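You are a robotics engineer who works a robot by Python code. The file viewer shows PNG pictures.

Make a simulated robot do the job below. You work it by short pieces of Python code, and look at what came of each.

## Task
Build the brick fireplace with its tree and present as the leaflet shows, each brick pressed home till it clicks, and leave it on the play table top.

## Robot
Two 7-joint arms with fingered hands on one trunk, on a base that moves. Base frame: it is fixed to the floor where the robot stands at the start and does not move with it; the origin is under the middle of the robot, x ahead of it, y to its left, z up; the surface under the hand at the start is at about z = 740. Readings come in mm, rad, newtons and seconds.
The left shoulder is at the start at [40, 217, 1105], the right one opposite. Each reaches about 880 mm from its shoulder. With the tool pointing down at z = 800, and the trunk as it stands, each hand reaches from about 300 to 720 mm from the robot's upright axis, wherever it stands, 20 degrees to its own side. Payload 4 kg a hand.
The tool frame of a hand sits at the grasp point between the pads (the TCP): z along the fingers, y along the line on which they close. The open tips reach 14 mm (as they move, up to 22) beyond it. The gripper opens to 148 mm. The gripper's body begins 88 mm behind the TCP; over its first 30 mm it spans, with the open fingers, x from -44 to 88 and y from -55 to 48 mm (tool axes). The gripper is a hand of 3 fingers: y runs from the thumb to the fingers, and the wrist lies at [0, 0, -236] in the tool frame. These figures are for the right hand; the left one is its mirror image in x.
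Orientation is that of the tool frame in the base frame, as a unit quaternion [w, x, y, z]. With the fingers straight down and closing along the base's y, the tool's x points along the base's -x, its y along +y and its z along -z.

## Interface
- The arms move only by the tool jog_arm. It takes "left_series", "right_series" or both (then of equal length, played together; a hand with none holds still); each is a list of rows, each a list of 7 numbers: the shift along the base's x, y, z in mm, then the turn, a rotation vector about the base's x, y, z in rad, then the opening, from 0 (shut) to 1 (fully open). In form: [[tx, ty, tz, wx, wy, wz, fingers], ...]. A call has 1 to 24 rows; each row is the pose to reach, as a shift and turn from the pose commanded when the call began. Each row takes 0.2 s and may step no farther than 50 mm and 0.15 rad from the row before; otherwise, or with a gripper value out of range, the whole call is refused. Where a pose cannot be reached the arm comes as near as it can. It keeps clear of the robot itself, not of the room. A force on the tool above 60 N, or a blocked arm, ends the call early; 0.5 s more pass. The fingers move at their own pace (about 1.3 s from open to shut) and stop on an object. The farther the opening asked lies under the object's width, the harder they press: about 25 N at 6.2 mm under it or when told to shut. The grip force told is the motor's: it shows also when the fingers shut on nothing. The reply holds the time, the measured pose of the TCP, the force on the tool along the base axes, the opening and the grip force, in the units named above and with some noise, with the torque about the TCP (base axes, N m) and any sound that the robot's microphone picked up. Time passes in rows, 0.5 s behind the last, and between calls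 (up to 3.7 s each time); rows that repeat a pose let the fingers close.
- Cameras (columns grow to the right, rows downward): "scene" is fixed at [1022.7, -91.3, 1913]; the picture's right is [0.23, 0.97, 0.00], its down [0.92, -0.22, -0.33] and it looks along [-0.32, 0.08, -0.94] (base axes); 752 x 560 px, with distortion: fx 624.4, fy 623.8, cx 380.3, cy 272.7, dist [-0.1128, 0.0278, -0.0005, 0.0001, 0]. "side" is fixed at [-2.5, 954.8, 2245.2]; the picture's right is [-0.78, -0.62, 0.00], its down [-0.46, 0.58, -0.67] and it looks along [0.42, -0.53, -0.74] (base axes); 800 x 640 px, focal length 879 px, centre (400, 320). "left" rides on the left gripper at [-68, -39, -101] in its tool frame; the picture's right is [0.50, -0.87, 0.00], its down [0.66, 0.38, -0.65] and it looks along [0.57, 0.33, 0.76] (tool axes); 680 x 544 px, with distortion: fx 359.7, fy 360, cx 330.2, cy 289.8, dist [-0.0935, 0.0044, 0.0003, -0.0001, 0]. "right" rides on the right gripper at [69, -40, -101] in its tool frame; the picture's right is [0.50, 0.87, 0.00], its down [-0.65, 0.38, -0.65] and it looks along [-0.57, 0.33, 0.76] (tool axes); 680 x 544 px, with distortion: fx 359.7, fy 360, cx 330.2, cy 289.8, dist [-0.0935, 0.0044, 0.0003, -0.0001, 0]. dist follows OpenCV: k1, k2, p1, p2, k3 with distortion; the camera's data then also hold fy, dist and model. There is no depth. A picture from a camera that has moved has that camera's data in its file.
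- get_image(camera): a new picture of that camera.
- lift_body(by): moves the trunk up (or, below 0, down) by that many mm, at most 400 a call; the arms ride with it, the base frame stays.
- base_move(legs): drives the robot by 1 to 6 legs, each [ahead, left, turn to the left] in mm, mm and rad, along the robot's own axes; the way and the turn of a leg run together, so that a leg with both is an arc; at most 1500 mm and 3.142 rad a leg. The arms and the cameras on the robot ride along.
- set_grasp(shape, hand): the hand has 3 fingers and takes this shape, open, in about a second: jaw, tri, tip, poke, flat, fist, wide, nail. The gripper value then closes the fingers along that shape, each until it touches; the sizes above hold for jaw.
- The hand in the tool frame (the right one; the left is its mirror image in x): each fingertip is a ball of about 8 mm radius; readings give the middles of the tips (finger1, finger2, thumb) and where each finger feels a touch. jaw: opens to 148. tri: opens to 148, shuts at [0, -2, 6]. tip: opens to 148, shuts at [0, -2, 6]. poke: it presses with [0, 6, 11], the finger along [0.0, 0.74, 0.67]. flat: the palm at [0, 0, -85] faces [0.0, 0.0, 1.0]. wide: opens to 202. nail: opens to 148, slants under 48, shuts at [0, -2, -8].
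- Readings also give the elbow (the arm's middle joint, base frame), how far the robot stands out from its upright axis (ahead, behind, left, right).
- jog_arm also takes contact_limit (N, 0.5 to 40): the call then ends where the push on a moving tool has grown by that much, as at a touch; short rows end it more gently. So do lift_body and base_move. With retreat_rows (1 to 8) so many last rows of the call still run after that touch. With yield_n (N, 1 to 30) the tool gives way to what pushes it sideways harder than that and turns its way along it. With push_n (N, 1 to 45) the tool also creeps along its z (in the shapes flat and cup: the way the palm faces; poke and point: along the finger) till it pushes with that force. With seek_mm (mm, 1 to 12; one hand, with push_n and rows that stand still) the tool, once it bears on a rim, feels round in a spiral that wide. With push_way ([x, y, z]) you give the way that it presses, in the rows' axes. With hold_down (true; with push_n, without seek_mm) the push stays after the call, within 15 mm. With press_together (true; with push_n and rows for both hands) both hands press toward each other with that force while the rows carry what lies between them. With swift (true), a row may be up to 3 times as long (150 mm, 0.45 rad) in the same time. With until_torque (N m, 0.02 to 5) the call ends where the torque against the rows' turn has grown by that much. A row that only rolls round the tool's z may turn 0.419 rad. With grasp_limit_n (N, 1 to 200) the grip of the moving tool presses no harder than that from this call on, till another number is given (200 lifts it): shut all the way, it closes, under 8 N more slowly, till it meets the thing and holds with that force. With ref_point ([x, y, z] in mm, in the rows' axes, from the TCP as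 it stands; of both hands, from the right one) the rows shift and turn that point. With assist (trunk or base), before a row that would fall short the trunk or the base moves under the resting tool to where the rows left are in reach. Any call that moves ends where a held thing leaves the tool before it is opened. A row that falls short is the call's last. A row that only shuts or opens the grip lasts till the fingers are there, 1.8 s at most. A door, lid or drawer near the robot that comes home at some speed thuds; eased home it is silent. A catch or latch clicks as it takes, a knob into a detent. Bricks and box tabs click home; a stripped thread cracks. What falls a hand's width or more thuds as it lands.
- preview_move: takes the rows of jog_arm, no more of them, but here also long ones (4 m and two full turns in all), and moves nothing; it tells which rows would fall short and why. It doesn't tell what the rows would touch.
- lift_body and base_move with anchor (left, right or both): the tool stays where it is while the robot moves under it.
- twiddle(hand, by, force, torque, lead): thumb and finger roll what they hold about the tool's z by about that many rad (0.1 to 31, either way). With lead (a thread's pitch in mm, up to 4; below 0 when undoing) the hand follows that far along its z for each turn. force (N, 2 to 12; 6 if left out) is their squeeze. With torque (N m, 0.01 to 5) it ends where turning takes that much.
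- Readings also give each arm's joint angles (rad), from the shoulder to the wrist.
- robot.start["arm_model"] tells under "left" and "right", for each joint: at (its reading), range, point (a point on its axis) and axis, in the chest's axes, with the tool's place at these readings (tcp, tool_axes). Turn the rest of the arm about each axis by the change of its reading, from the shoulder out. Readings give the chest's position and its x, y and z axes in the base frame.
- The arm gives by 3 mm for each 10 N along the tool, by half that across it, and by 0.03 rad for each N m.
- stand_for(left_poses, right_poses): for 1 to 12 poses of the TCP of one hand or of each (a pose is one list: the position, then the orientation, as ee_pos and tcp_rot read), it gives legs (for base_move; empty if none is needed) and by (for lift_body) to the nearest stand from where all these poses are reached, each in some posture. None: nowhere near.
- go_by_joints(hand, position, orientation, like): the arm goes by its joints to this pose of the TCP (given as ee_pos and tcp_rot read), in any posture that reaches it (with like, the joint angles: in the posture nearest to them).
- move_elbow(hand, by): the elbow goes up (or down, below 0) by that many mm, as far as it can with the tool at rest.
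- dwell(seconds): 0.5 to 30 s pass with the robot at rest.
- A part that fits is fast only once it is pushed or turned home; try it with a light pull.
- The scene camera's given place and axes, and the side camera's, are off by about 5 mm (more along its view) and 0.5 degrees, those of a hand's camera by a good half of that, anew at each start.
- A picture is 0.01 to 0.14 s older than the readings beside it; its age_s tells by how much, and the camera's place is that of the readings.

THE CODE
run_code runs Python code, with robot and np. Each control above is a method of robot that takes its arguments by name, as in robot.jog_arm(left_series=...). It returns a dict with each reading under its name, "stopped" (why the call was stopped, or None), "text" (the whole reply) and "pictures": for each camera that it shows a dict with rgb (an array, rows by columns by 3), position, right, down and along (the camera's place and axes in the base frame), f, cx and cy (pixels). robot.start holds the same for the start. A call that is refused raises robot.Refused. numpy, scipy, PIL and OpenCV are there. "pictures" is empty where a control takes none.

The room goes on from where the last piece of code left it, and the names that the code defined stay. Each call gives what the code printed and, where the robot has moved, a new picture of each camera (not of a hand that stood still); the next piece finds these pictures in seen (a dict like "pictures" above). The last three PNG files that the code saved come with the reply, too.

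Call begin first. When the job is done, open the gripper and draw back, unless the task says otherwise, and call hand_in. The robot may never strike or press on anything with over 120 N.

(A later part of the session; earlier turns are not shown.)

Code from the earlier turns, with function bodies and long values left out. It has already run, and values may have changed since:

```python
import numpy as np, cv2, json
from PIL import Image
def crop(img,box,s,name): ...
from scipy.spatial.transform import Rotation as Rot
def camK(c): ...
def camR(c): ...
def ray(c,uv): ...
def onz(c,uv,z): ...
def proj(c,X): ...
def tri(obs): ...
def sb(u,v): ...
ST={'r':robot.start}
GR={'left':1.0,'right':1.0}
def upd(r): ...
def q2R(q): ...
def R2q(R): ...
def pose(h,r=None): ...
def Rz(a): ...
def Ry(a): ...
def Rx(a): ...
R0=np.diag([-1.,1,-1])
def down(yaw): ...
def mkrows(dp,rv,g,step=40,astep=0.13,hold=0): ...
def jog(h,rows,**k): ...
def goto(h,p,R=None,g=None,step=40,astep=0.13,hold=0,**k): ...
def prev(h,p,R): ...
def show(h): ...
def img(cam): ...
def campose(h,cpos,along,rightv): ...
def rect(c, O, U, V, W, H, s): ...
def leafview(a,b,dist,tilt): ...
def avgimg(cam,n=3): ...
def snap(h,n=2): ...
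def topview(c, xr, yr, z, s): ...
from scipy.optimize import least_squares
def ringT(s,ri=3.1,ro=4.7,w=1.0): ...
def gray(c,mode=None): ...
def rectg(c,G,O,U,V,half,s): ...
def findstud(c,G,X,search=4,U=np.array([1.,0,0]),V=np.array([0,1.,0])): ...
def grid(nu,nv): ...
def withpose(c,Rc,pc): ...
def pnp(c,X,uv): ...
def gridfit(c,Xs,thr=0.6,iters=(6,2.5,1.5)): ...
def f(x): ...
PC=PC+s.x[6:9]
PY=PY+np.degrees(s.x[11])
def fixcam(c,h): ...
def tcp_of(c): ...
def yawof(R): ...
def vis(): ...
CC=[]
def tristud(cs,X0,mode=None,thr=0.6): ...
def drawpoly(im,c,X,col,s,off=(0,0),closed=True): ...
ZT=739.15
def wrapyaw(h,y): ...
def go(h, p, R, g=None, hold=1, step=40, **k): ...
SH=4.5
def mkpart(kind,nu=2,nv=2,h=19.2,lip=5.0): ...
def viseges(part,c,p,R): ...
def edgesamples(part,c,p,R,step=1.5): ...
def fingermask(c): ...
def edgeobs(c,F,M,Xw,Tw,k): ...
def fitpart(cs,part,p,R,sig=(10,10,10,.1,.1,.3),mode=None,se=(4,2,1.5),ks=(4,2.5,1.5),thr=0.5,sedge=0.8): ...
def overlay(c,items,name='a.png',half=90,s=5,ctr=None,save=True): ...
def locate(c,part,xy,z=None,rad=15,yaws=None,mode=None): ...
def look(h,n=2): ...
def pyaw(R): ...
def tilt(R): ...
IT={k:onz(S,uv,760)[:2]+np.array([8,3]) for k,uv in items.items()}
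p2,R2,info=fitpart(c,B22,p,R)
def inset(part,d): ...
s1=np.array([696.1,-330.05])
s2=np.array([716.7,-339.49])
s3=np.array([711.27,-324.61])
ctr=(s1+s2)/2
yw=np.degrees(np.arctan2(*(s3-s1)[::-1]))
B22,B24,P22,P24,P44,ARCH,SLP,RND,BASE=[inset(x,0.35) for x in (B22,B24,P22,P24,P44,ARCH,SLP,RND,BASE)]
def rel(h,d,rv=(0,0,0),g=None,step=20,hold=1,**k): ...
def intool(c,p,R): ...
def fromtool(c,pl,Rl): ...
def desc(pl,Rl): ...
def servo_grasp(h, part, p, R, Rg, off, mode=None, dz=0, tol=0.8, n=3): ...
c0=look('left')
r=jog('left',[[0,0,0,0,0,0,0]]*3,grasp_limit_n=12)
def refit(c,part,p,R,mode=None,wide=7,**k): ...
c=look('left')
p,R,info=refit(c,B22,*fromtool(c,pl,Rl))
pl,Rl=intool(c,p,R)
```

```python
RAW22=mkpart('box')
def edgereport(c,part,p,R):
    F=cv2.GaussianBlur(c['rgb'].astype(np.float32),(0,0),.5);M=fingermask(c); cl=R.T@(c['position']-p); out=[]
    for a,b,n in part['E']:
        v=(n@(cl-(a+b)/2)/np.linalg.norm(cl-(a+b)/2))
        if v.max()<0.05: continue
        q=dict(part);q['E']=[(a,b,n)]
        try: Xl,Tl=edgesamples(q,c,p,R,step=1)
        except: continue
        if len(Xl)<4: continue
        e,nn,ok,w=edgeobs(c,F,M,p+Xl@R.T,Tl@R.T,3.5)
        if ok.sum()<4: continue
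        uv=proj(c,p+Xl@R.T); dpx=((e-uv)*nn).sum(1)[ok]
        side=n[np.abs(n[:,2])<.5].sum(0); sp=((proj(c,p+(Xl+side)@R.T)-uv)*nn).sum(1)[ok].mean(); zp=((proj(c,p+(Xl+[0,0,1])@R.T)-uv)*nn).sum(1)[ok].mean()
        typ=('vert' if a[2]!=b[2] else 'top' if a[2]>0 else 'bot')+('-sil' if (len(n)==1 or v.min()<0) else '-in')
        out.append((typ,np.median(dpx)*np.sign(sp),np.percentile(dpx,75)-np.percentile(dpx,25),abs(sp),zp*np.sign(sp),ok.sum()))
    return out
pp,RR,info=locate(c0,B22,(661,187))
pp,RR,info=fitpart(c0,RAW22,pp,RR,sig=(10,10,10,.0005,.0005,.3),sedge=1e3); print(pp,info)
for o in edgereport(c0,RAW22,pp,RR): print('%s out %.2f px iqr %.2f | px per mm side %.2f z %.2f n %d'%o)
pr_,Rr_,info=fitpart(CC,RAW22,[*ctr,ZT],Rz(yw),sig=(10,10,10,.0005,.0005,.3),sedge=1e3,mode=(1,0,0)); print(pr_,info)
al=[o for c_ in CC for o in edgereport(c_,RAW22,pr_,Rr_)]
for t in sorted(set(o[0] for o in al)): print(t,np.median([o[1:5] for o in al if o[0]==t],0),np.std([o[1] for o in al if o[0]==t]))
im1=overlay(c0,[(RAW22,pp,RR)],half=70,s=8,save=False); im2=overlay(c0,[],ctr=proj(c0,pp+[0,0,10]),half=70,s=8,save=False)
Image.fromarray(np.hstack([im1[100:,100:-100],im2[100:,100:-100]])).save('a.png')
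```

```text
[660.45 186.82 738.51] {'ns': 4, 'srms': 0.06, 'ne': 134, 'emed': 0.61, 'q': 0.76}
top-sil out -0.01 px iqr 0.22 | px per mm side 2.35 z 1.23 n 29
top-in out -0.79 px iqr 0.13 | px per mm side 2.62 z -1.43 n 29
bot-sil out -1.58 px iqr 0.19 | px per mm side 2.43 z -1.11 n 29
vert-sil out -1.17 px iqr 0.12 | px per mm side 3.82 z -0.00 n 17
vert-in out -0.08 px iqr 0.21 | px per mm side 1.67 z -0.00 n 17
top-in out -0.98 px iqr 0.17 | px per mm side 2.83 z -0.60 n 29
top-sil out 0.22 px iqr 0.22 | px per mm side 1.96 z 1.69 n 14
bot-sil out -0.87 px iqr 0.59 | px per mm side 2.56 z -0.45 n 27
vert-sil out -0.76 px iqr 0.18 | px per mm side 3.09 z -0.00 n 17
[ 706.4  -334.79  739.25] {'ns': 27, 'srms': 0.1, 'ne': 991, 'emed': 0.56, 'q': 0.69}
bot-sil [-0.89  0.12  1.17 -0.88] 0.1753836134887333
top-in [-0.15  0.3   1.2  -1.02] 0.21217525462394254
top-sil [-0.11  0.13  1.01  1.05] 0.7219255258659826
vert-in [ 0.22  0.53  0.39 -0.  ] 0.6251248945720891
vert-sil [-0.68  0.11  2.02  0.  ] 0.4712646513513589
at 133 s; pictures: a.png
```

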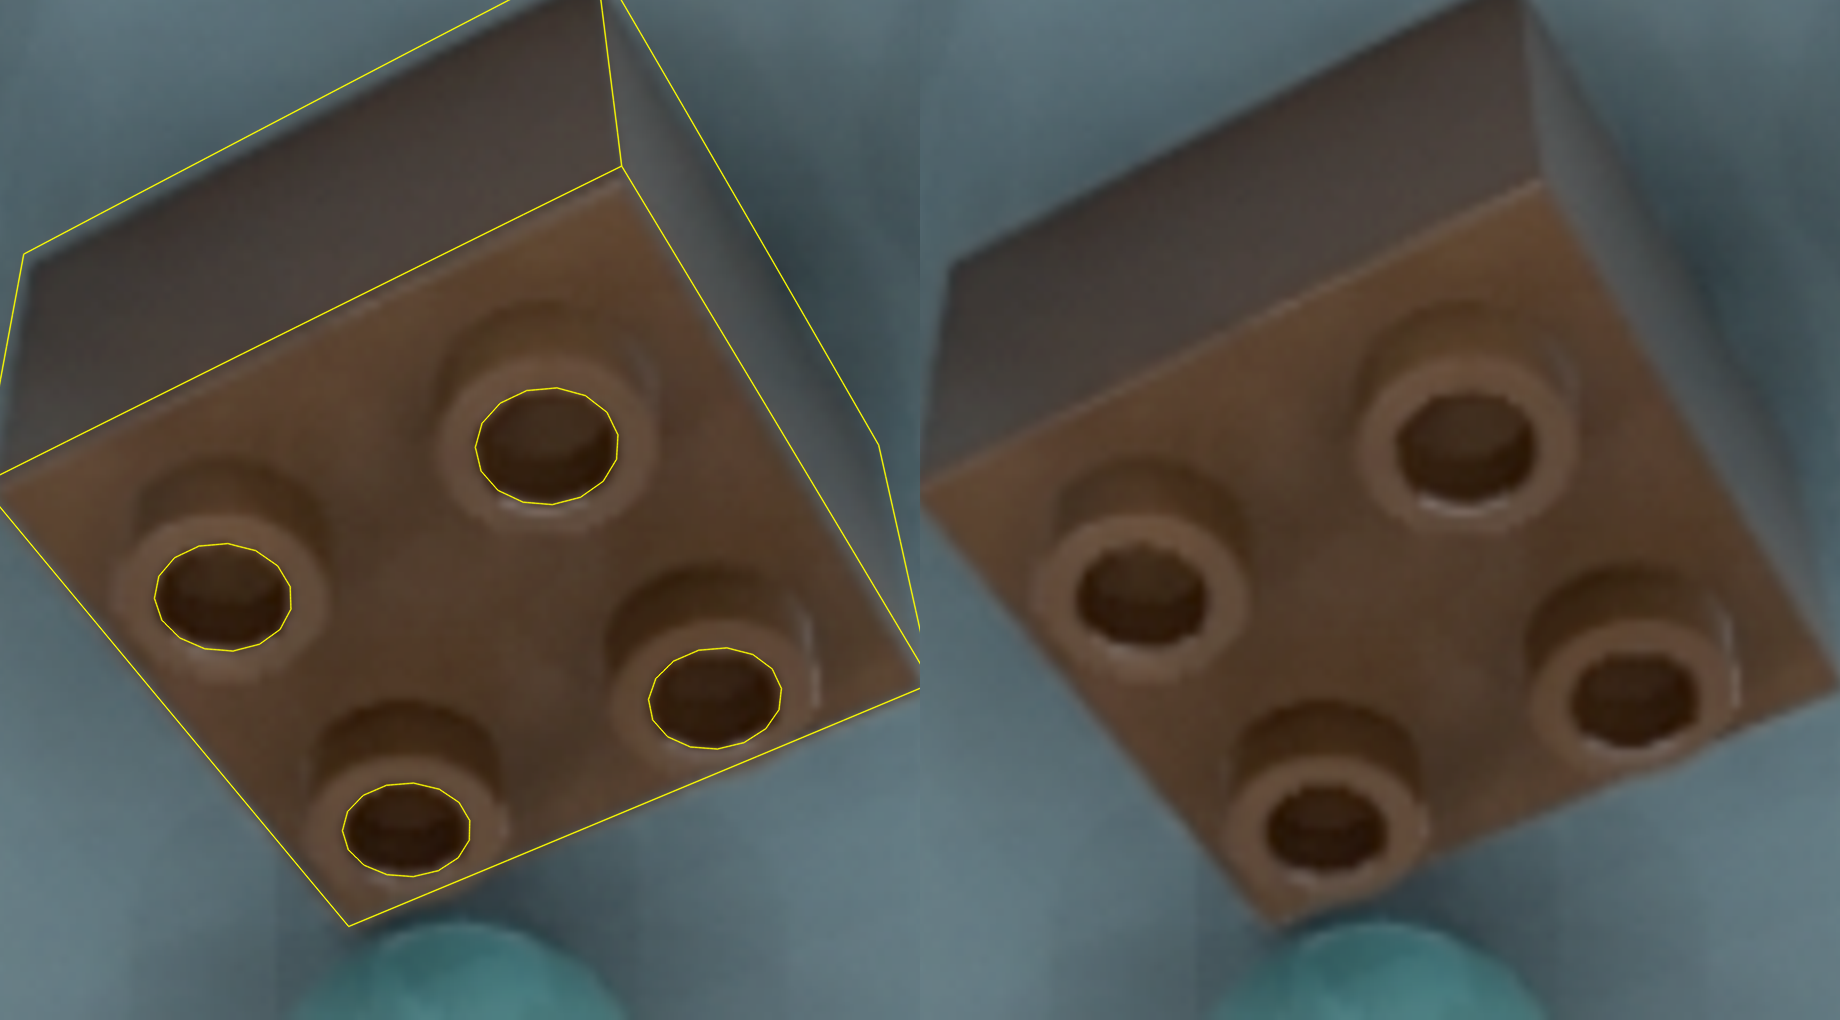

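```python
def adj(part):
    q=dict(part); E=[]
    for a,b,n in part['E']:
        hs=n.copy(); hs[:,2]=0; hs=np.array([v/np.linalg.norm(v) for v in hs if np.linalg.norm(v)>0.9] or [np.zeros(3)]).sum(0)
        if a[2]==0 and b[2]==0: o=-hs*.25+[0,0,.7]
        elif a[0]==b[0] and a[1]==b[1]: o=-hs*.28
        else: o=-hs*.18+[0,0,.25]
        E.append((a+o,b+o,n))
    q['E']=E; return q
B22=adj(mkpart('box'));B24=adj(mkpart('box',4,2));P22=adj(mkpart('box',2,2,6.4));P24=adj(mkpart('box',4,2,6.4));P44=adj(mkpart('box',4,4,6.4));ARCH=adj(mkpart('arch',8,2));SLP=adj(mkpart('slope'));RND=adj(mkpart('round',1,1));BASE=adj(mkpart('box',10,8,6.4))
PL={'p':np.array([PC[0],PC[1],ZT]),'R':Rz(PY)}
def slot(col,row,z,yaw=0): return np.array([(col-4.5)*16,(3.5-row)*16,6.4+z]),Rz(yaw)
H=19.2
SLOT=dict(log=(B22,*slot(4.5,1.5,0)),flame=(SLP,*slot(4.5,1.5,H)),rL1=(B22,*slot(1.5,1.5,0)),rR1=(B22,*slot(7.5,1.5,0)),rL2=(B22,*slot(1.5,1.5,H)),rR2=(B22,*slot(7.5,1.5,H)),
 arch=(ARCH,*slot(4.5,1.5,2*H)),wM=(P22,*slot(4.5,1.5,3*H)),wL=(P24,*slot(1.5,1.5,3*H)),wR=(P24,*slot(7.5,1.5,3*H)),
 gM=(B22,*slot(4.5,1.5,3*H+6.4)),sL=(SLP,*slot(2.5,1.5,3*H+6.4,-90)),sR=(SLP,*slot(6.5,1.5,3*H+6.4,90)),g24=(B24,*slot(4.5,1.5,4*H+6.4)),gT=(B22,*slot(4.5,1.5,5*H+6.4)),
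 cL=(RND,*slot(0,2,3*H+6.4)),cR=(RND,*slot(9,2,3*H+6.4)),blue=(B22,*slot(7.5,5.5,0)),trunk=(B22,*slot(1.5,6.5,0)),gpl=(P44,*slot(1.5,6.5,H)),gtop=(B22,*slot(1.5,6.5,H+6.4)))
DONE=[]
def rayhit(X,C,part,p,R,m=0):
    a=(X-p)@R; d=(C-X)@R; lo=np.array([-part['a']-m,-part['b']-m,-m*0]); hi=np.array([part['a']+m,part['b']+m,part['h']+m])
    d=np.where(abs(d)<1e-9,1e-9,d); t0=(lo-a)/d; t1=(hi-a)/d
    return (np.maximum(np.minimum(t0,t1).max(1),0.0)<np.minimum(np.maximum(t0,t1).min(1),1))
def modelstuds(c,held=None):
    L=[(BASE,np.zeros(3),np.eye(3))]+[SLOT[k] for k in DONE]
    X=np.vstack([p+pt['st']@R.T for pt,p,R in L]); Xw=PL['p']+X@PL['R'].T; ok=np.ones(len(X),bool)
    for pt,p,R in L[1:]: ok&=~rayhit(Xw,c['position'],pt,PL['p']+PL['R']@p,PL['R']@R,3)
    if held: ok&=~rayhit(Xw,c['position'],*held,4)
    return Xw[ok]
def seeplate(c,held=None,update=True,iters=(5,2,1.5),verbose=False):
    M=fingermask(c); Xw=modelstuds(c,held); uv=proj(c,Xw); Md=cv2.dilate(M.astype(np.uint8),np.ones((9,9),np.uint8))>0
    ins=(uv[:,0]>8)&(uv[:,0]<672)&(uv[:,1]>8)&(uv[:,1]<536); Xw=Xw[ins];uv=uv[ins]; Xw=Xw[~Md[uv[:,1].astype(int),uv[:,0].astype(int)]]
    G=gray(c); cc=c; R0_=camR(c)
    for it,se in enumerate(iters):
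        F=[(X,findstud(cc,G,X,se)) for X in Xw]; F=[(X,f) for X,f in F if f is not None and f[1]>0.6]
        X=np.array([a for a,b in F]); uv=np.array([b[0] for a,b in F])
        if len(X)<3: raise RuntimeError('too few studs %d'%len(X))
        mk=lambda x: withpose(c,Rot.from_rotvec(x[3:]).as_matrix()@R0_,c['position']+x[:3])
        def f(x):
            r=(proj(mk(x),X)-uv).ravel(); s=(2,.5,.3)[min(it,2)]
            return np.r_[np.sign(r)*s*np.sqrt(np.log1p((r/s)**2))/.15,x/np.array([10,10,2,.002,.002,.05])]
        s=least_squares(f,np.zeros(6),x_scale=[1,1,1,.01,.01,.01]); cc=mk(s.x)
    res=np.linalg.norm(proj(cc,X)-uv,axis=1)
    Q=camR(c)@camR(cc).T; p=c['position']+Q@(PL['p']-cc['position']); R=Q@PL['R']
    info=dict(n=int((res<.6).sum()),of=len(Xw),rms=round(float(np.median(res)),2),dp=np.round(p-PL['p'],1).tolist(),dyaw=round(float(pyaw(R)-pyaw(PL['R'])),2))
    if update and info['n']>=8: PL['p']=np.r_[(p[:2]*.7+PL['p'][:2]*.3),ZT]; PL['R']=Rz(pyaw(R))
    return p,R,info
def slotpose(key,p=None,R=None):
    p=PL['p'] if p is None else p; R=PL['R'] if R is None else R
    return p+R@SLOT[key][1],R@SLOT[key][2]
HB={}
def measure(h,key,held=True,n=2,guess=None,wide=5):
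    c=look(h,n); part=SLOT[key][0]; hb=HB[h]
    p,R=guess if guess is not None else fromtool(c,hb['pl'],hb['Rl'])
    pp,Rp_,pi=seeplate(c,(part,p,R))
    ps,Rs=slotpose(key,pp,Rp_); Rs=Rs@Rz(hb.get('k',0))
    if guess is not None: p,R=ps+Rs@np.array([0,0,hb.get('gz',0)]),Rs
    p,R,bi=refit(c,part,p,R,mode=hb.get('mode'),wide=wide,**hb.get('kw',{}))
    if held: hb['pl'],hb['Rl']=intool(c,p,R)
    e=Rp_.T@(p-ps); er=np.degrees(Rp_.T@Rot.from_matrix(R@Rs.T).as_rotvec())
    hb.update(c=c,p=p,R=R,ps=ps,Rs=Rs,e=e,er=er,pp=pp,Rp=Rp_)
    print(' err uvz',e,'rot',er,'| b',bi['ns'],bi['srms'],bi['ne'],bi['emed'],'| pl',pi['n'],pi['rms'],pi['dp'],pi['dyaw'],('| '+desc(hb['pl'],hb['Rl'])) if held else '')
    return e,er
def correct(h,dz,rot=True,gain=1.0,**k):
    hb=HB[h]; pt,Rt=tcp_of(hb['c']); Q=hb['Rs']@hb['R'].T if rot else np.eye(3)
    d=hb['ps']+[0,0,dz]+Q@(pt-hb['p'])-pt; d[:2]*=gain
    return rel(h,d,Rot.from_matrix(Q).as_rotvec(),**k)
def hover(h,key,yaw,dz=30):
    hb=HB[h]; ps,Rs=slotpose(key); best=None
    for k in (0,90,180,270) if SLOT[key][0]['nu']==SLOT[key][0]['nv'] else (0,180):
        if SLOT[key][0]['kind']=='slope' and k: continue
        Rt=Rs@Rz(k)@hb['Rl'].T; d=abs((yawof(Rt)-yaw+180)%360-180)
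        if best is None or d<best[0]: best=(d,k,Rt)
    hb['k']=best[1]; Rt=best[2]; return ps+[0,0,dz]-Rt@hb['pl'],Rt
def align(h,key,dz,tol=0.45,n=6,rtol=0.7):
    for i in range(n+1):
        e,er=measure(h,key)
        if np.hypot(*e[:2])<tol and abs(e[2]-dz)<1.3 and np.abs(er).max()<rtol or i==n: break
        correct(h,dz,rot=np.abs(er).max()>rtol*.6)
    return e,er
def ov(h,key,name='a.png',half=110,s=4):
    hb=HB[h]; overlay(hb['c'],[(SLOT[key][0],hb['p'],hb['R']),(SLOT[key][0],hb['ps'],hb['Rs'])],name,half,s)
HB['left']=dict(pl=pl,Rl=Rl)
pt,Rt=hover('left','log',175,45); go('left',pt,Rt); show('left')
measure('left','log'); correct('left',20); align('left','log',8); ov('left','log')
```

```text
left pos [ 635.9 -223.9  807.7] yaw 176.16 z [0.03, -0.061, -0.998] F [-0.5, 0.0, -0.3] T [-0.03, -0.02, 0.0] w 29.6 gf 12.4 J [1.351, 0.051, -1.401, 1.431, -2.498, 1.983, 2.197]
 err uvz [ 0.54  1.04 43.97] rot [-0.23 -1.75 -1.64] | b 3 0.07 94 0.25 | pl 55 0.08 [0.5, -0.1, -1.0] -0.0 | in tool [ 0.16  4.18 18.65] yaw -3.1 tilt [-2.25  1.71]
 err uvz [ 0.48  0.14 20.13] rot [-1.04 -0.79  1.09] | b 4 0.09 96 0.25 | pl 49 0.1 [0.2, -0.2, -0.3] 0.03 | in tool [ 0.56  4.46 18.62] yaw -2.0 tilt [-3.18  1.19]
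 err uvz [0.08 0.53 8.4 ] rot [ 0.36 -0.06  0.43] | b 3 0.09 99 0.16 | pl 50 0.14 [-0.3, -0.4, -1.3] 0.06 | in tool [ 0.52  4.47 18.5 ] yaw -1.7 tilt [-3.05  0.87]
 err uvz [-0.14 -0.62  7.79] rot [-0.23  0.31 -0.14] | b 2 0.1 101 0.16 | pl 51 0.14 [-0.0, -0.7, -0.5] -0.03 | in tool [ 0.54  4.41 18.36] yaw -1.8 tilt [-3.07  1.12]
 err uvz [0.57 0.47 8.86] rot [-0.3   0.1   0.04] | b 3 0.11 100 0.17 | pl 50 0.13 [0.2, 1.1, -0.2] 0.09 | in tool [ 0.56  4.42 18.51] yaw -1.6 tilt [-3.17  0.93]
 err uvz [-0.69 -0.17  8.05] rot [-0.44  0.32  0.23] | b 4 0.15 100 0.2 | pl 50 0.15 [-0.8, -1.3, -0.6] -0.12 | in tool [ 0.66  4.36 18.58] yaw -1.4 tilt [-3.27  1.14]
 err uvz [-0.    0.08  8.42] rot [-0.   -0.55  0.28] | b 3 0.13 102 0.16 | pl 50 0.14 [-0.4, 0.0, -1.2] -0.06 | in tool [ 0.59  4.38 18.51] yaw -1.4 tilt [-3.22  0.81]
at 142 s; pictures: scene, left, side, a.png
```

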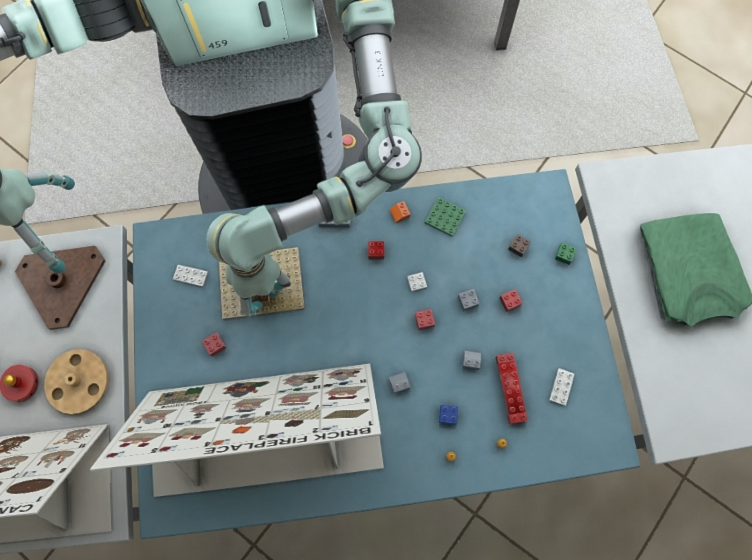

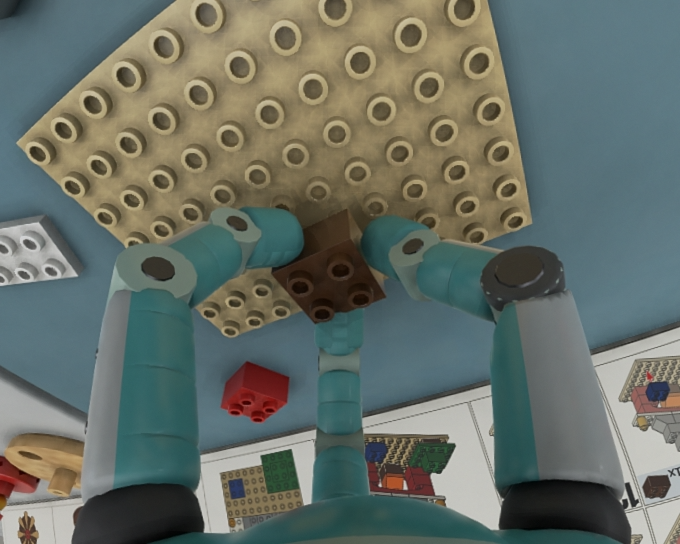

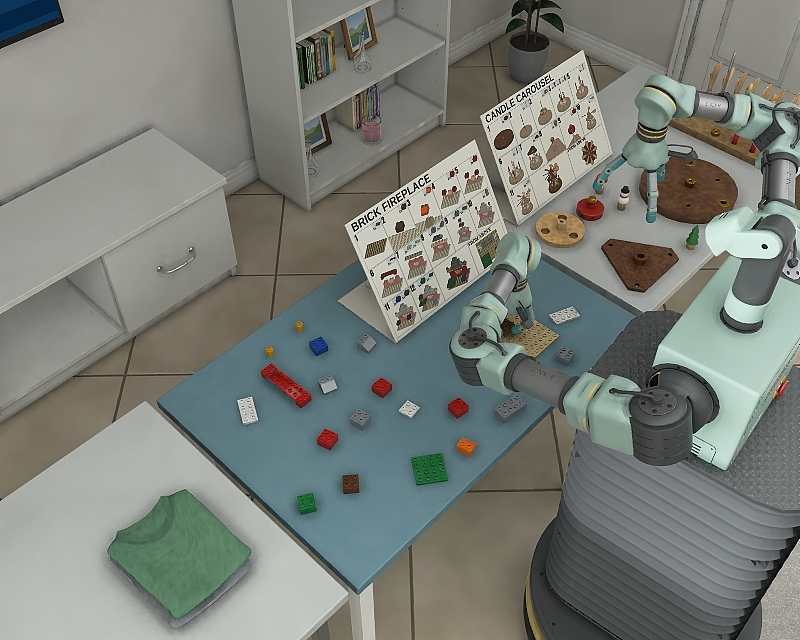

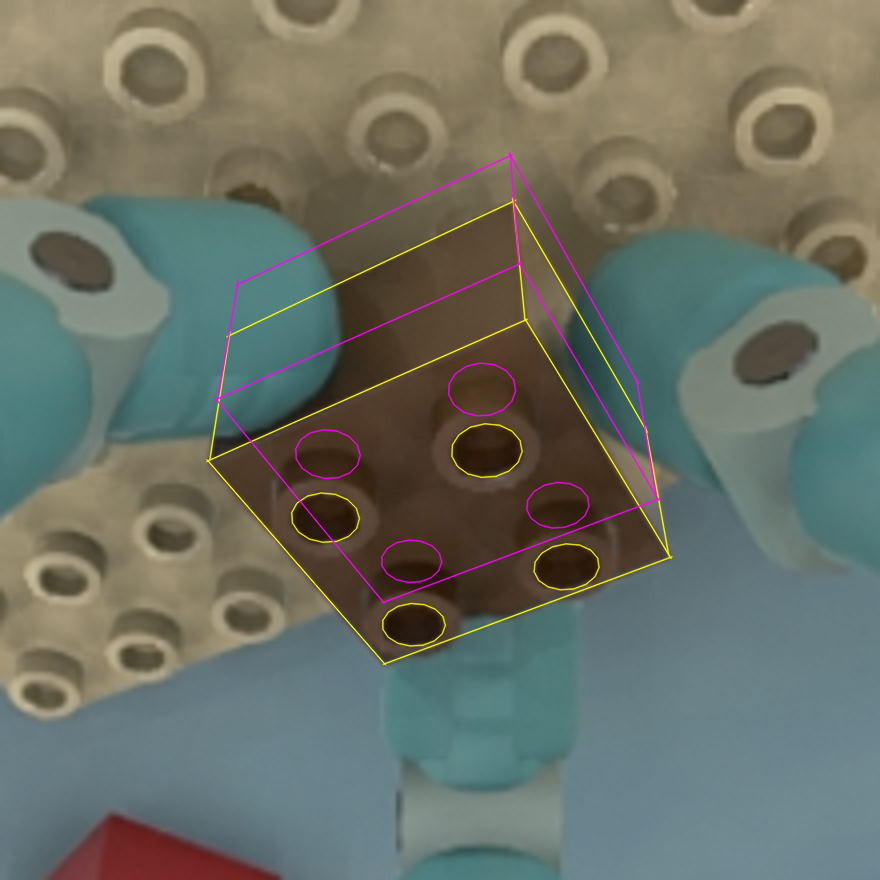

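```python
def brief(r,h):
    skip=('time_s','trunk travel','robot x','stands out','chest ','left_','right_','left joints','right joints')
    ex=[l for l in r['text'].split('\n') if not l.startswith(skip)]
    print('   z %.1f'%r[h+'_ee_pos'][2],'F',r.get(h+'_mean force',r[h+'_contact_force']),'w',r[h+'_grip_width'],'gf',r[h+'_grip_force'],ex)
r=rel('left',(0,0,-9),step=1.5,hold=0,contact_limit=3); brief(r,'left')
measure('left','log'); ov('left','log')
```

```text
STOP: stopped in row 6 (left hand): the force on the tool changed by as much as was asked; the commanded pose now lies on the row's line, as far along as the tool got
   z 766.8 F [0.9, -0.6, -0.6] w 29.8 gf 12.1 ["stopped in row 6 (left hand): the force on the tool changed by as much as was asked; the commanded pose now lies on the row's line, as far along as the tool got"]
 err uvz [-0.04  0.17  2.91] rot [-0.2   0.48 -0.  ] | b 2 0.14 98 0.14 | pl 48 0.15 [0.2, 0.9, -0.2] 0.37 | in tool [ 0.76  4.31 18.37] yaw -1.4 tilt [-3.37  1.84]
at 144 s; pictures: scene, left, side, a.png
```

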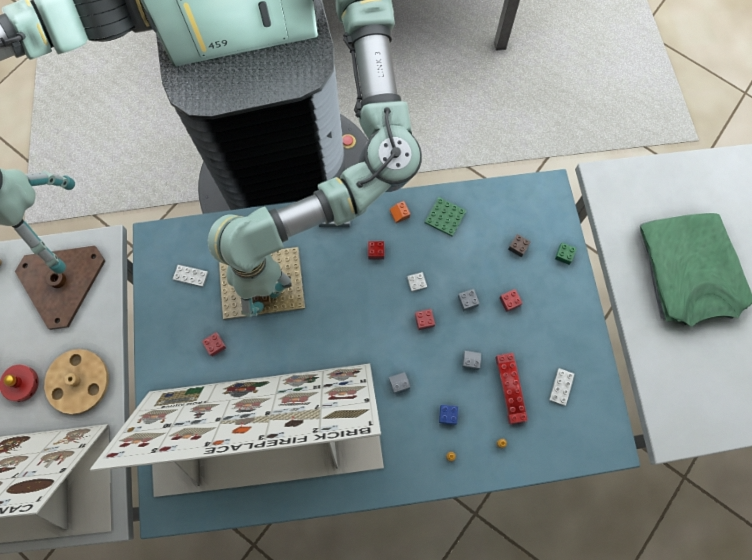

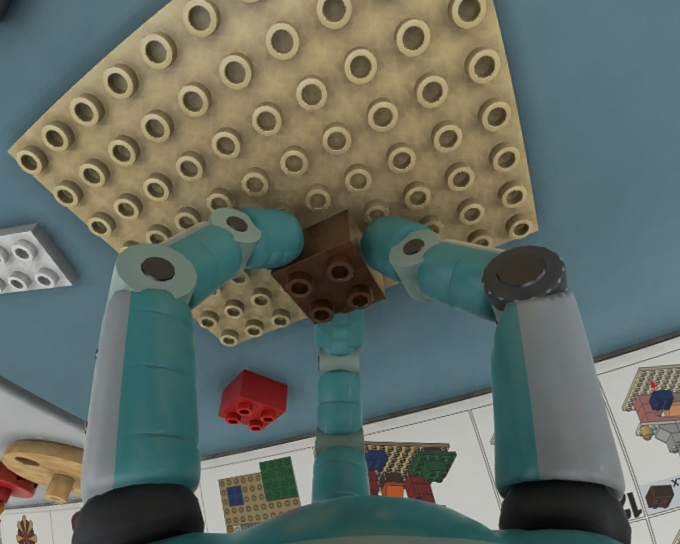

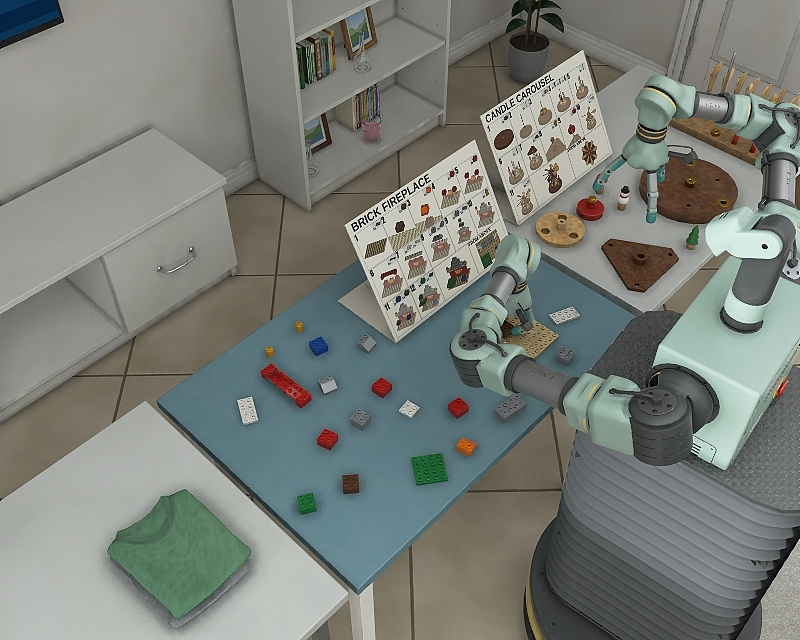

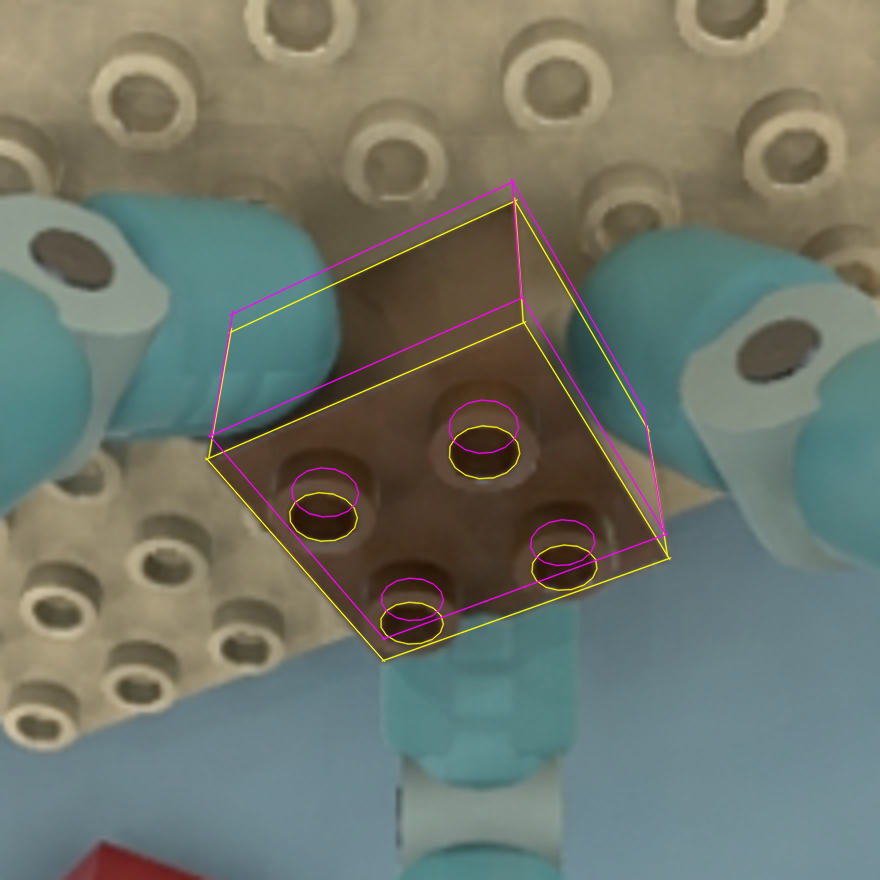

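```python
for F in (8,14):
    r=jog('left',[[0,0,0,0,0,0,0]]*6,push_n=F,push_way=[0,0,-1]); brief(r,'left'); e,er=measure('left','log')
    if 'click' in r['text']: break
ov('left','log')
```

```text
z 765.7 F [-0.39, 1.35, 6.72] w 31.0 gf 11.3 []
 err uvz [0.02 0.22 2.58] rot [-0.52  1.55 -0.18] | b 2 0.15 97 0.19 | pl 46 0.13 [0.7, 1.1, -0.1] 0.02 | in tool [ 0.69  3.64 17.5 ] yaw -1.5 tilt [-3.83  3.03]
   z 764.9 F [-0.66, 1.49, 12.42] w 32.3 gf 11.9 []
 err uvz [-0.01  0.5   1.89] rot [-0.96  3.02  0.14] | b 2 0.18 96 0.22 | pl 46 0.15 [0.1, -0.0, -0.0] -0.04 | in tool [ 1.08  3.55 17.28] yaw -1.1 tilt [-4.24  4.5 ]
at 147 s; pictures: scene, side, a.png
```

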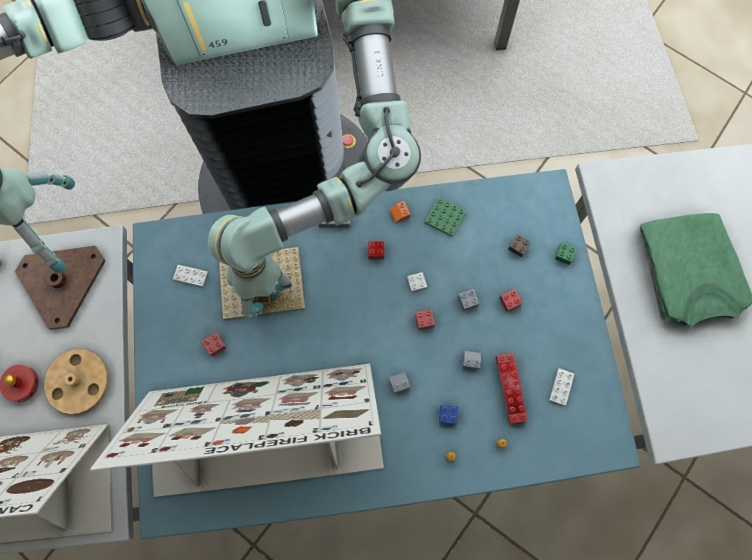

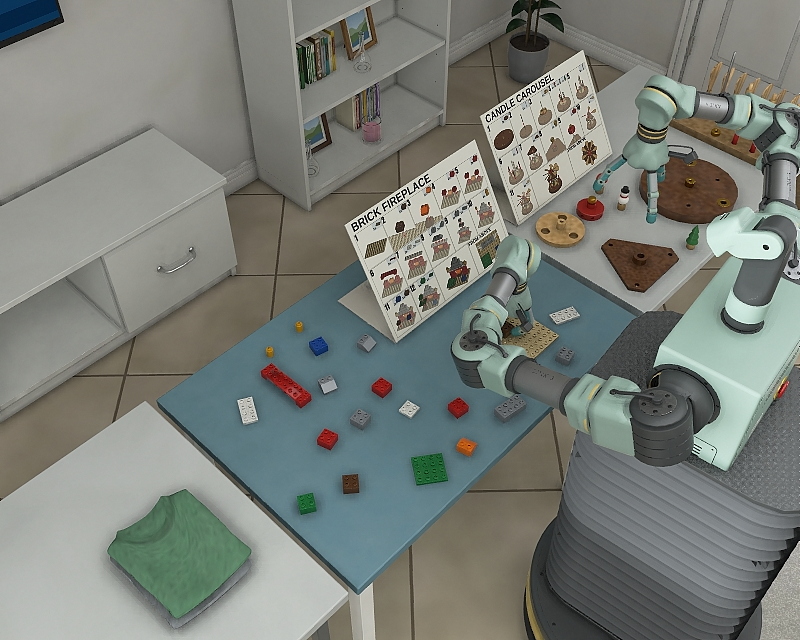

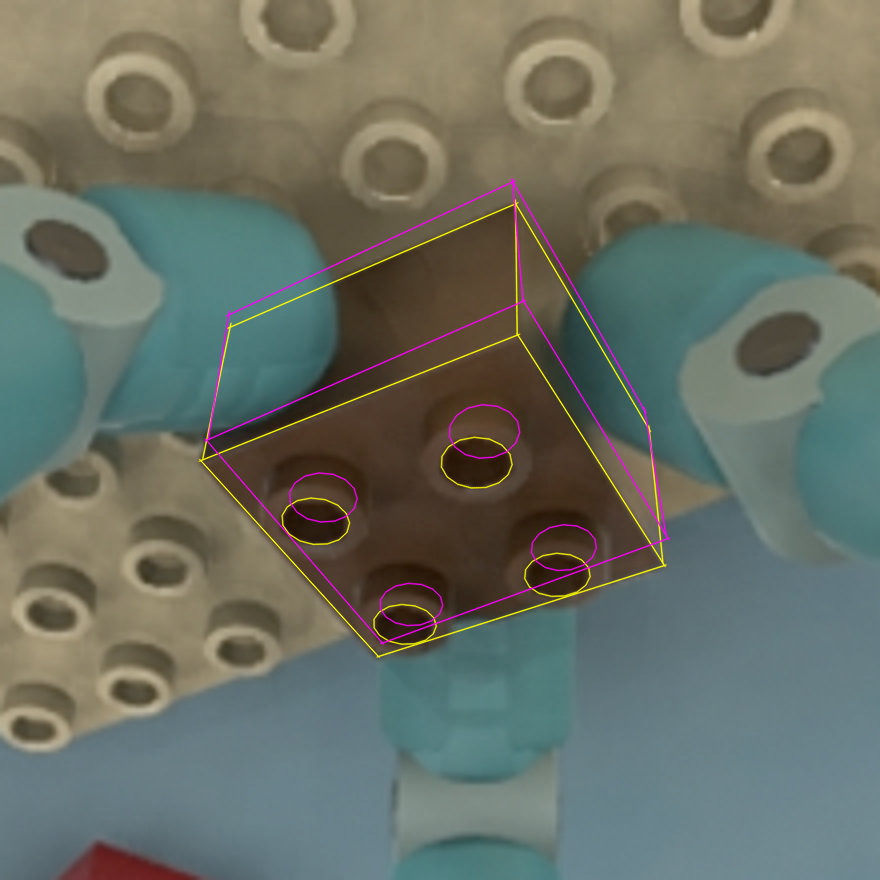

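```python
r=jog('left',[[0,0,0,0,0,0,0]]*6,push_n=2,push_way=[0,0,-1]); brief(r,'left')
r=jog('left',[[0,0,0,0,0,0,0.4]]*2); brief(r,'left')
measure('left','log')
hb=HB['left']; pw,Rw=hb['p'],hb['R']
rel('left',(0,0,32))
measure('left','log',held=False,guess=(pw,Rw)); ov('left','log')
r=jog('left',[[0,0,0,0,0,0,0.0]]*2,grasp_limit_n=200); brief(r,'left'); print(r['left_fingertips'])
```

```text
z 764.1 F [-0.57, 0.17, 4.45] w 31.4 gf 12.2 []
   z 763.9 F [0.32, 0.17, 2.14] w 53.4 gf 0.0 []
Traceback (most recent call last):
  File "code26", line 4, in <module>
    measure('left','log')
    ~~~~~~~^^^^^^^^^^^^^^
  File "code23", line 55, in measure
    pp,Rp_,pi=seeplate(c,(part,p,R))
              ~~~~~~~~^^^^^^^^^^^^^^
  File "code23", line 37, in seeplate
    if len(X)<3: raise RuntimeError('too few studs %d'%len(X))
                 ^^^^^^^^^^^^^^^^^^^^^^^^^^^^^^^^^^^^^^^^^^^^^
RuntimeError: too few studs 0
at 150 s; pictures: scene, left, side
```

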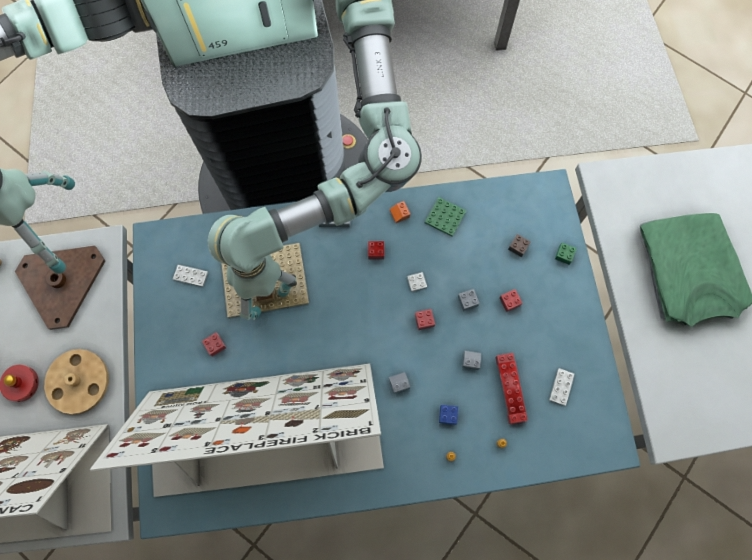

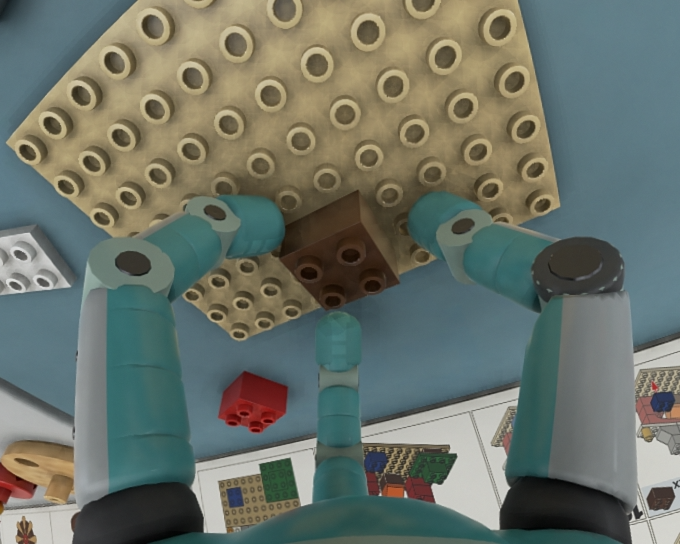

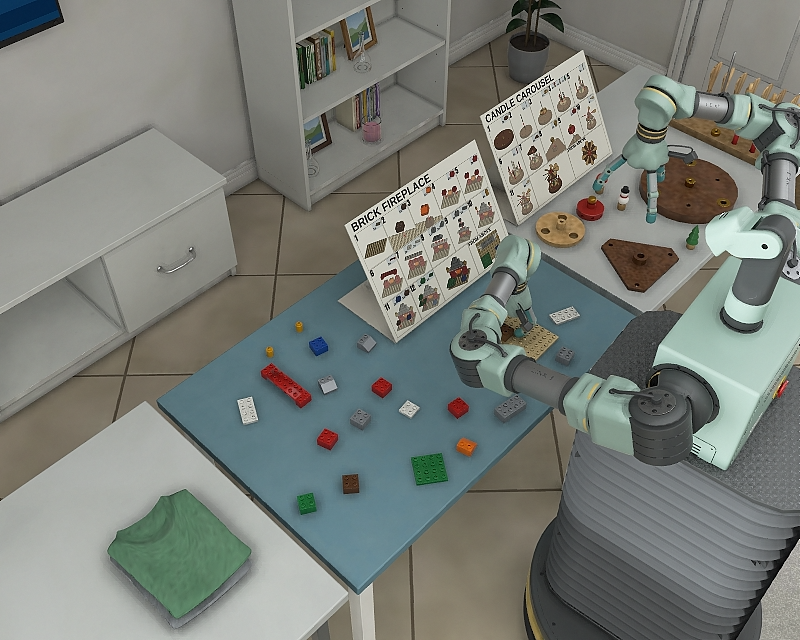

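```python
rel('left',(0,0,34),step=10)
def findplate(c,rad=22,dy=10):
    # coarse search using the base plate's colour blob and stud grid
    G=gray(c); s=3; T,Mk=ringT(s,3.0,4.65); half=rad+105; O=np.r_[PL['p'][:2],ZT+6.4+SH]
    pa,_=rectg(c,G,O,np.array([1.,0,0]),np.array([0,1.,0]),half,s)
    hsv=cv2.cvtColor(c['rgb'],cv2.COLOR_RGB2HSV); tan=((hsv[...,0]>12)&(hsv[...,0]<32)&(hsv[...,1]>50)).astype(np.float32); blue=((hsv[...,0]>94)&(hsv[...,0]<108)&(hsv[...,1]>50)&(hsv[...,1]<110)).astype(np.float32)
    val=cv2.copyMakeBorder((tan-blue)[2:-2,2:-2],2,2,2,2,cv2.BORDER_CONSTANT,value=0)
    pt_,_=rectg(c,val,O,np.array([1.,0,0]),np.array([0,1.,0]),half,s); k=T.shape[0]//2; pt_=cv2.blur(pt_,(15,15))[k:-k,k:-k]
    cc=cv2.matchTemplate(pa,T,cv2.TM_CCORR); N=Mk.sum(); m1=cv2.matchTemplate(pa,Mk,cv2.TM_CCORR)/N; m2=cv2.matchTemplate(pa*pa,Mk,cv2.TM_CCORR)/N
    nc=np.maximum(cc/(np.sqrt(np.maximum(m2-m1*m1,4.0)*N)*np.linalg.norm(T)),0)**2*np.clip(pt_,0,1)+0.3*np.minimum(pt_,0); m=nc.shape[0]//2; n=int(rad*s); best=(-9,)
    for y in pyaw(PL['R'])+np.arange(-dy,dy+.1,.5):
        o=np.round(BASE['st'][:,:2]@Rz(y)[:2,:2].T*s).astype(int)
        sc=sum(nc[m+j-n:m+j+n+1,m+i-n:m+i+n+1] for i,j in o)/len(o); j,i=np.unravel_index(sc.argmax(),sc.shape)
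        if sc[j,i]>best[0]: best=(sc[j,i],O[0]+(i-n)/s,O[1]+(j-n)/s,y)
    print('plate',np.array(best),'was',PL['p'],pyaw(PL['R'])); PL['p']=np.array([best[1],best[2],ZT]); PL['R']=Rz(best[3])
c=look('left'); findplate(c)
HB['left']['gz']=2
measure('left','log',held=False,guess=slotpose('log')); hb=HB['left']
overlay(hb['c'],[(B22,hb['p'],hb['R']),(BASE,hb['pp'],hb['Rp'])],half=(300,200),s=2,ctr=(320,200));
r=jog('left',[[0,0,0,0,0,0,0.0]]*2,grasp_limit_n=200); brief(r,'left'); print(r['left_fingertips'])
```

```text
plate [   0.3   596.75 -220.31  -92.49] was [ 603.08 -226.31  739.15] -94.99109473324641
 err uvz [0.17 0.07 2.16] rot [-1.07  2.24 -0.32] | b 3 0.06 135 0.18 | pl 53 0.11 [0.2, -0.3, -0.9] -0.17 
   z 796.6 F [-0.12, 0.07, -0.06] w 0.0 gf 25.0 []
[[-5.3, 3.7, 5.5], [5.0, 3.6, 7.2], [0.1, -4.9, 6.2]]
at 155 s; pictures: scene, left, side, a.png
```

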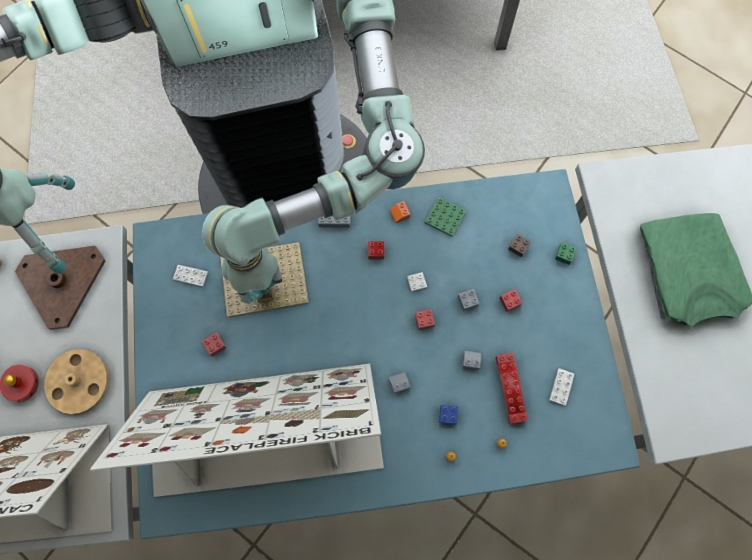

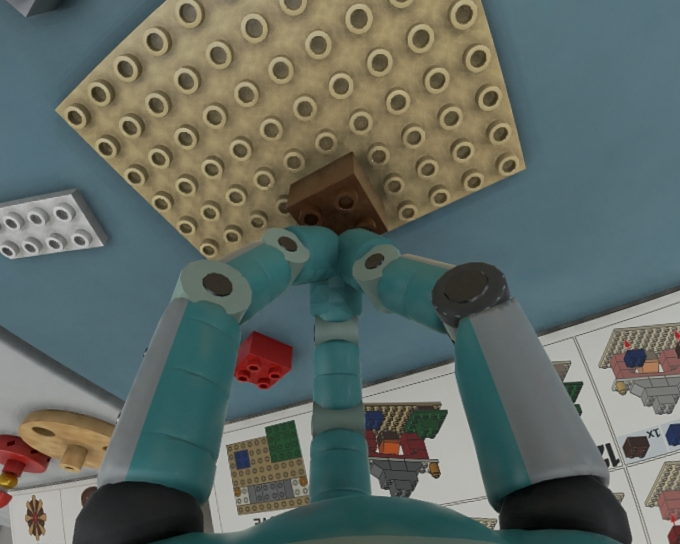

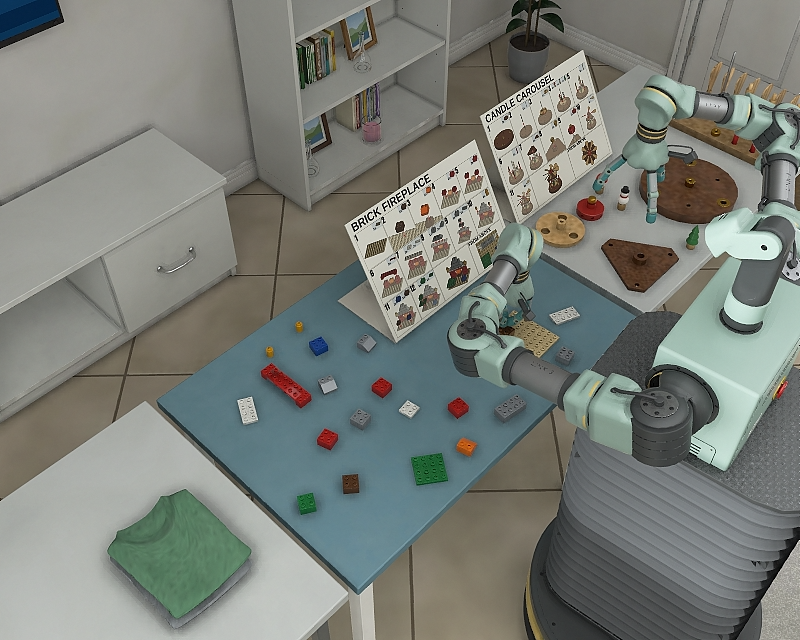

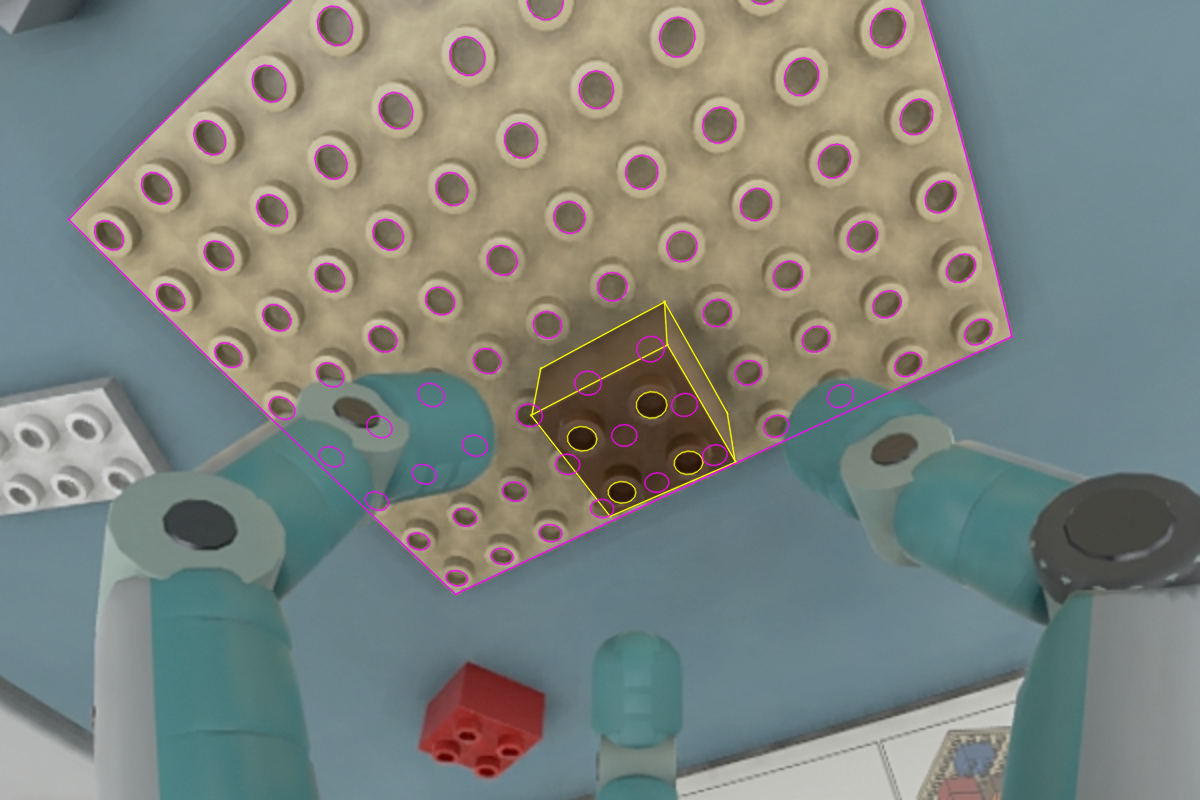

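```python
def tipto(h,loc,dz,yaw=None,n=2,tol=0.9,held=None):
    # TCP over a point given in plate coordinates; fingertips dz above it
    for i in range(n+1):
        c=look(h,1)
        try: pp,Rp_,pi=seeplate(c,held)
        except RuntimeError: pp,Rp_=PL['p'],PL['R']; print('  plate not seen')
        pt,Rt=tcp_of(c); d=pp+Rp_@np.array(loc,float)+[0,0,14+dz]-pt
        rv=Rot.from_matrix(down(yawof(Rt) if yaw is None else yaw)@Rt.T).as_rotvec()
        if (np.hypot(*d[:2])<tol and abs(d[2])<1.5 and np.linalg.norm(rv)<.015) or i==n: break
        rel(h,d,rv)
    return d
def press(h,forces=(15,25,35),rows=6,depth=14):
    r=rel(h,(0,0,-depth),step=2,hold=0,contact_limit=4); z0=r[h+'_ee_pos'][2]; print('   touch z',z0,r.get(h+'_touch'))
    for F in forces:
        r=jog(h,[[0,0,0,0,0,0,GR[h]]]*rows,push_n=F,push_way=[0,0,-1]); brief(r,h)
        if 'click' in r['text']: return True
    return False
print(tipto('left',SLOT['log'][1]+[0,0,H+SH],7))
ok=press('left'); print(ok, ST['r']['left_fingertips'],ST['r'].get('left_touch'))
```

```text
[ 0.2  -0.18 -0.95]
STOP: stopped in row 5 (left hand): the force on the tool changed by as much as was asked; the commanded pose now lies on the row's line, as far along as the tool got
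   touch z 788.0 None
   z 785.4 F [-1.06, 2.46, 11.07] w 0.0 gf 25.7 ['heard: click']
True [[-7.1, 3.9, 5.7], [3.7, 4.4, 6.7], [-0.5, -3.7, 6.0]] None
at 159 s; pictures: scene, left, side
```

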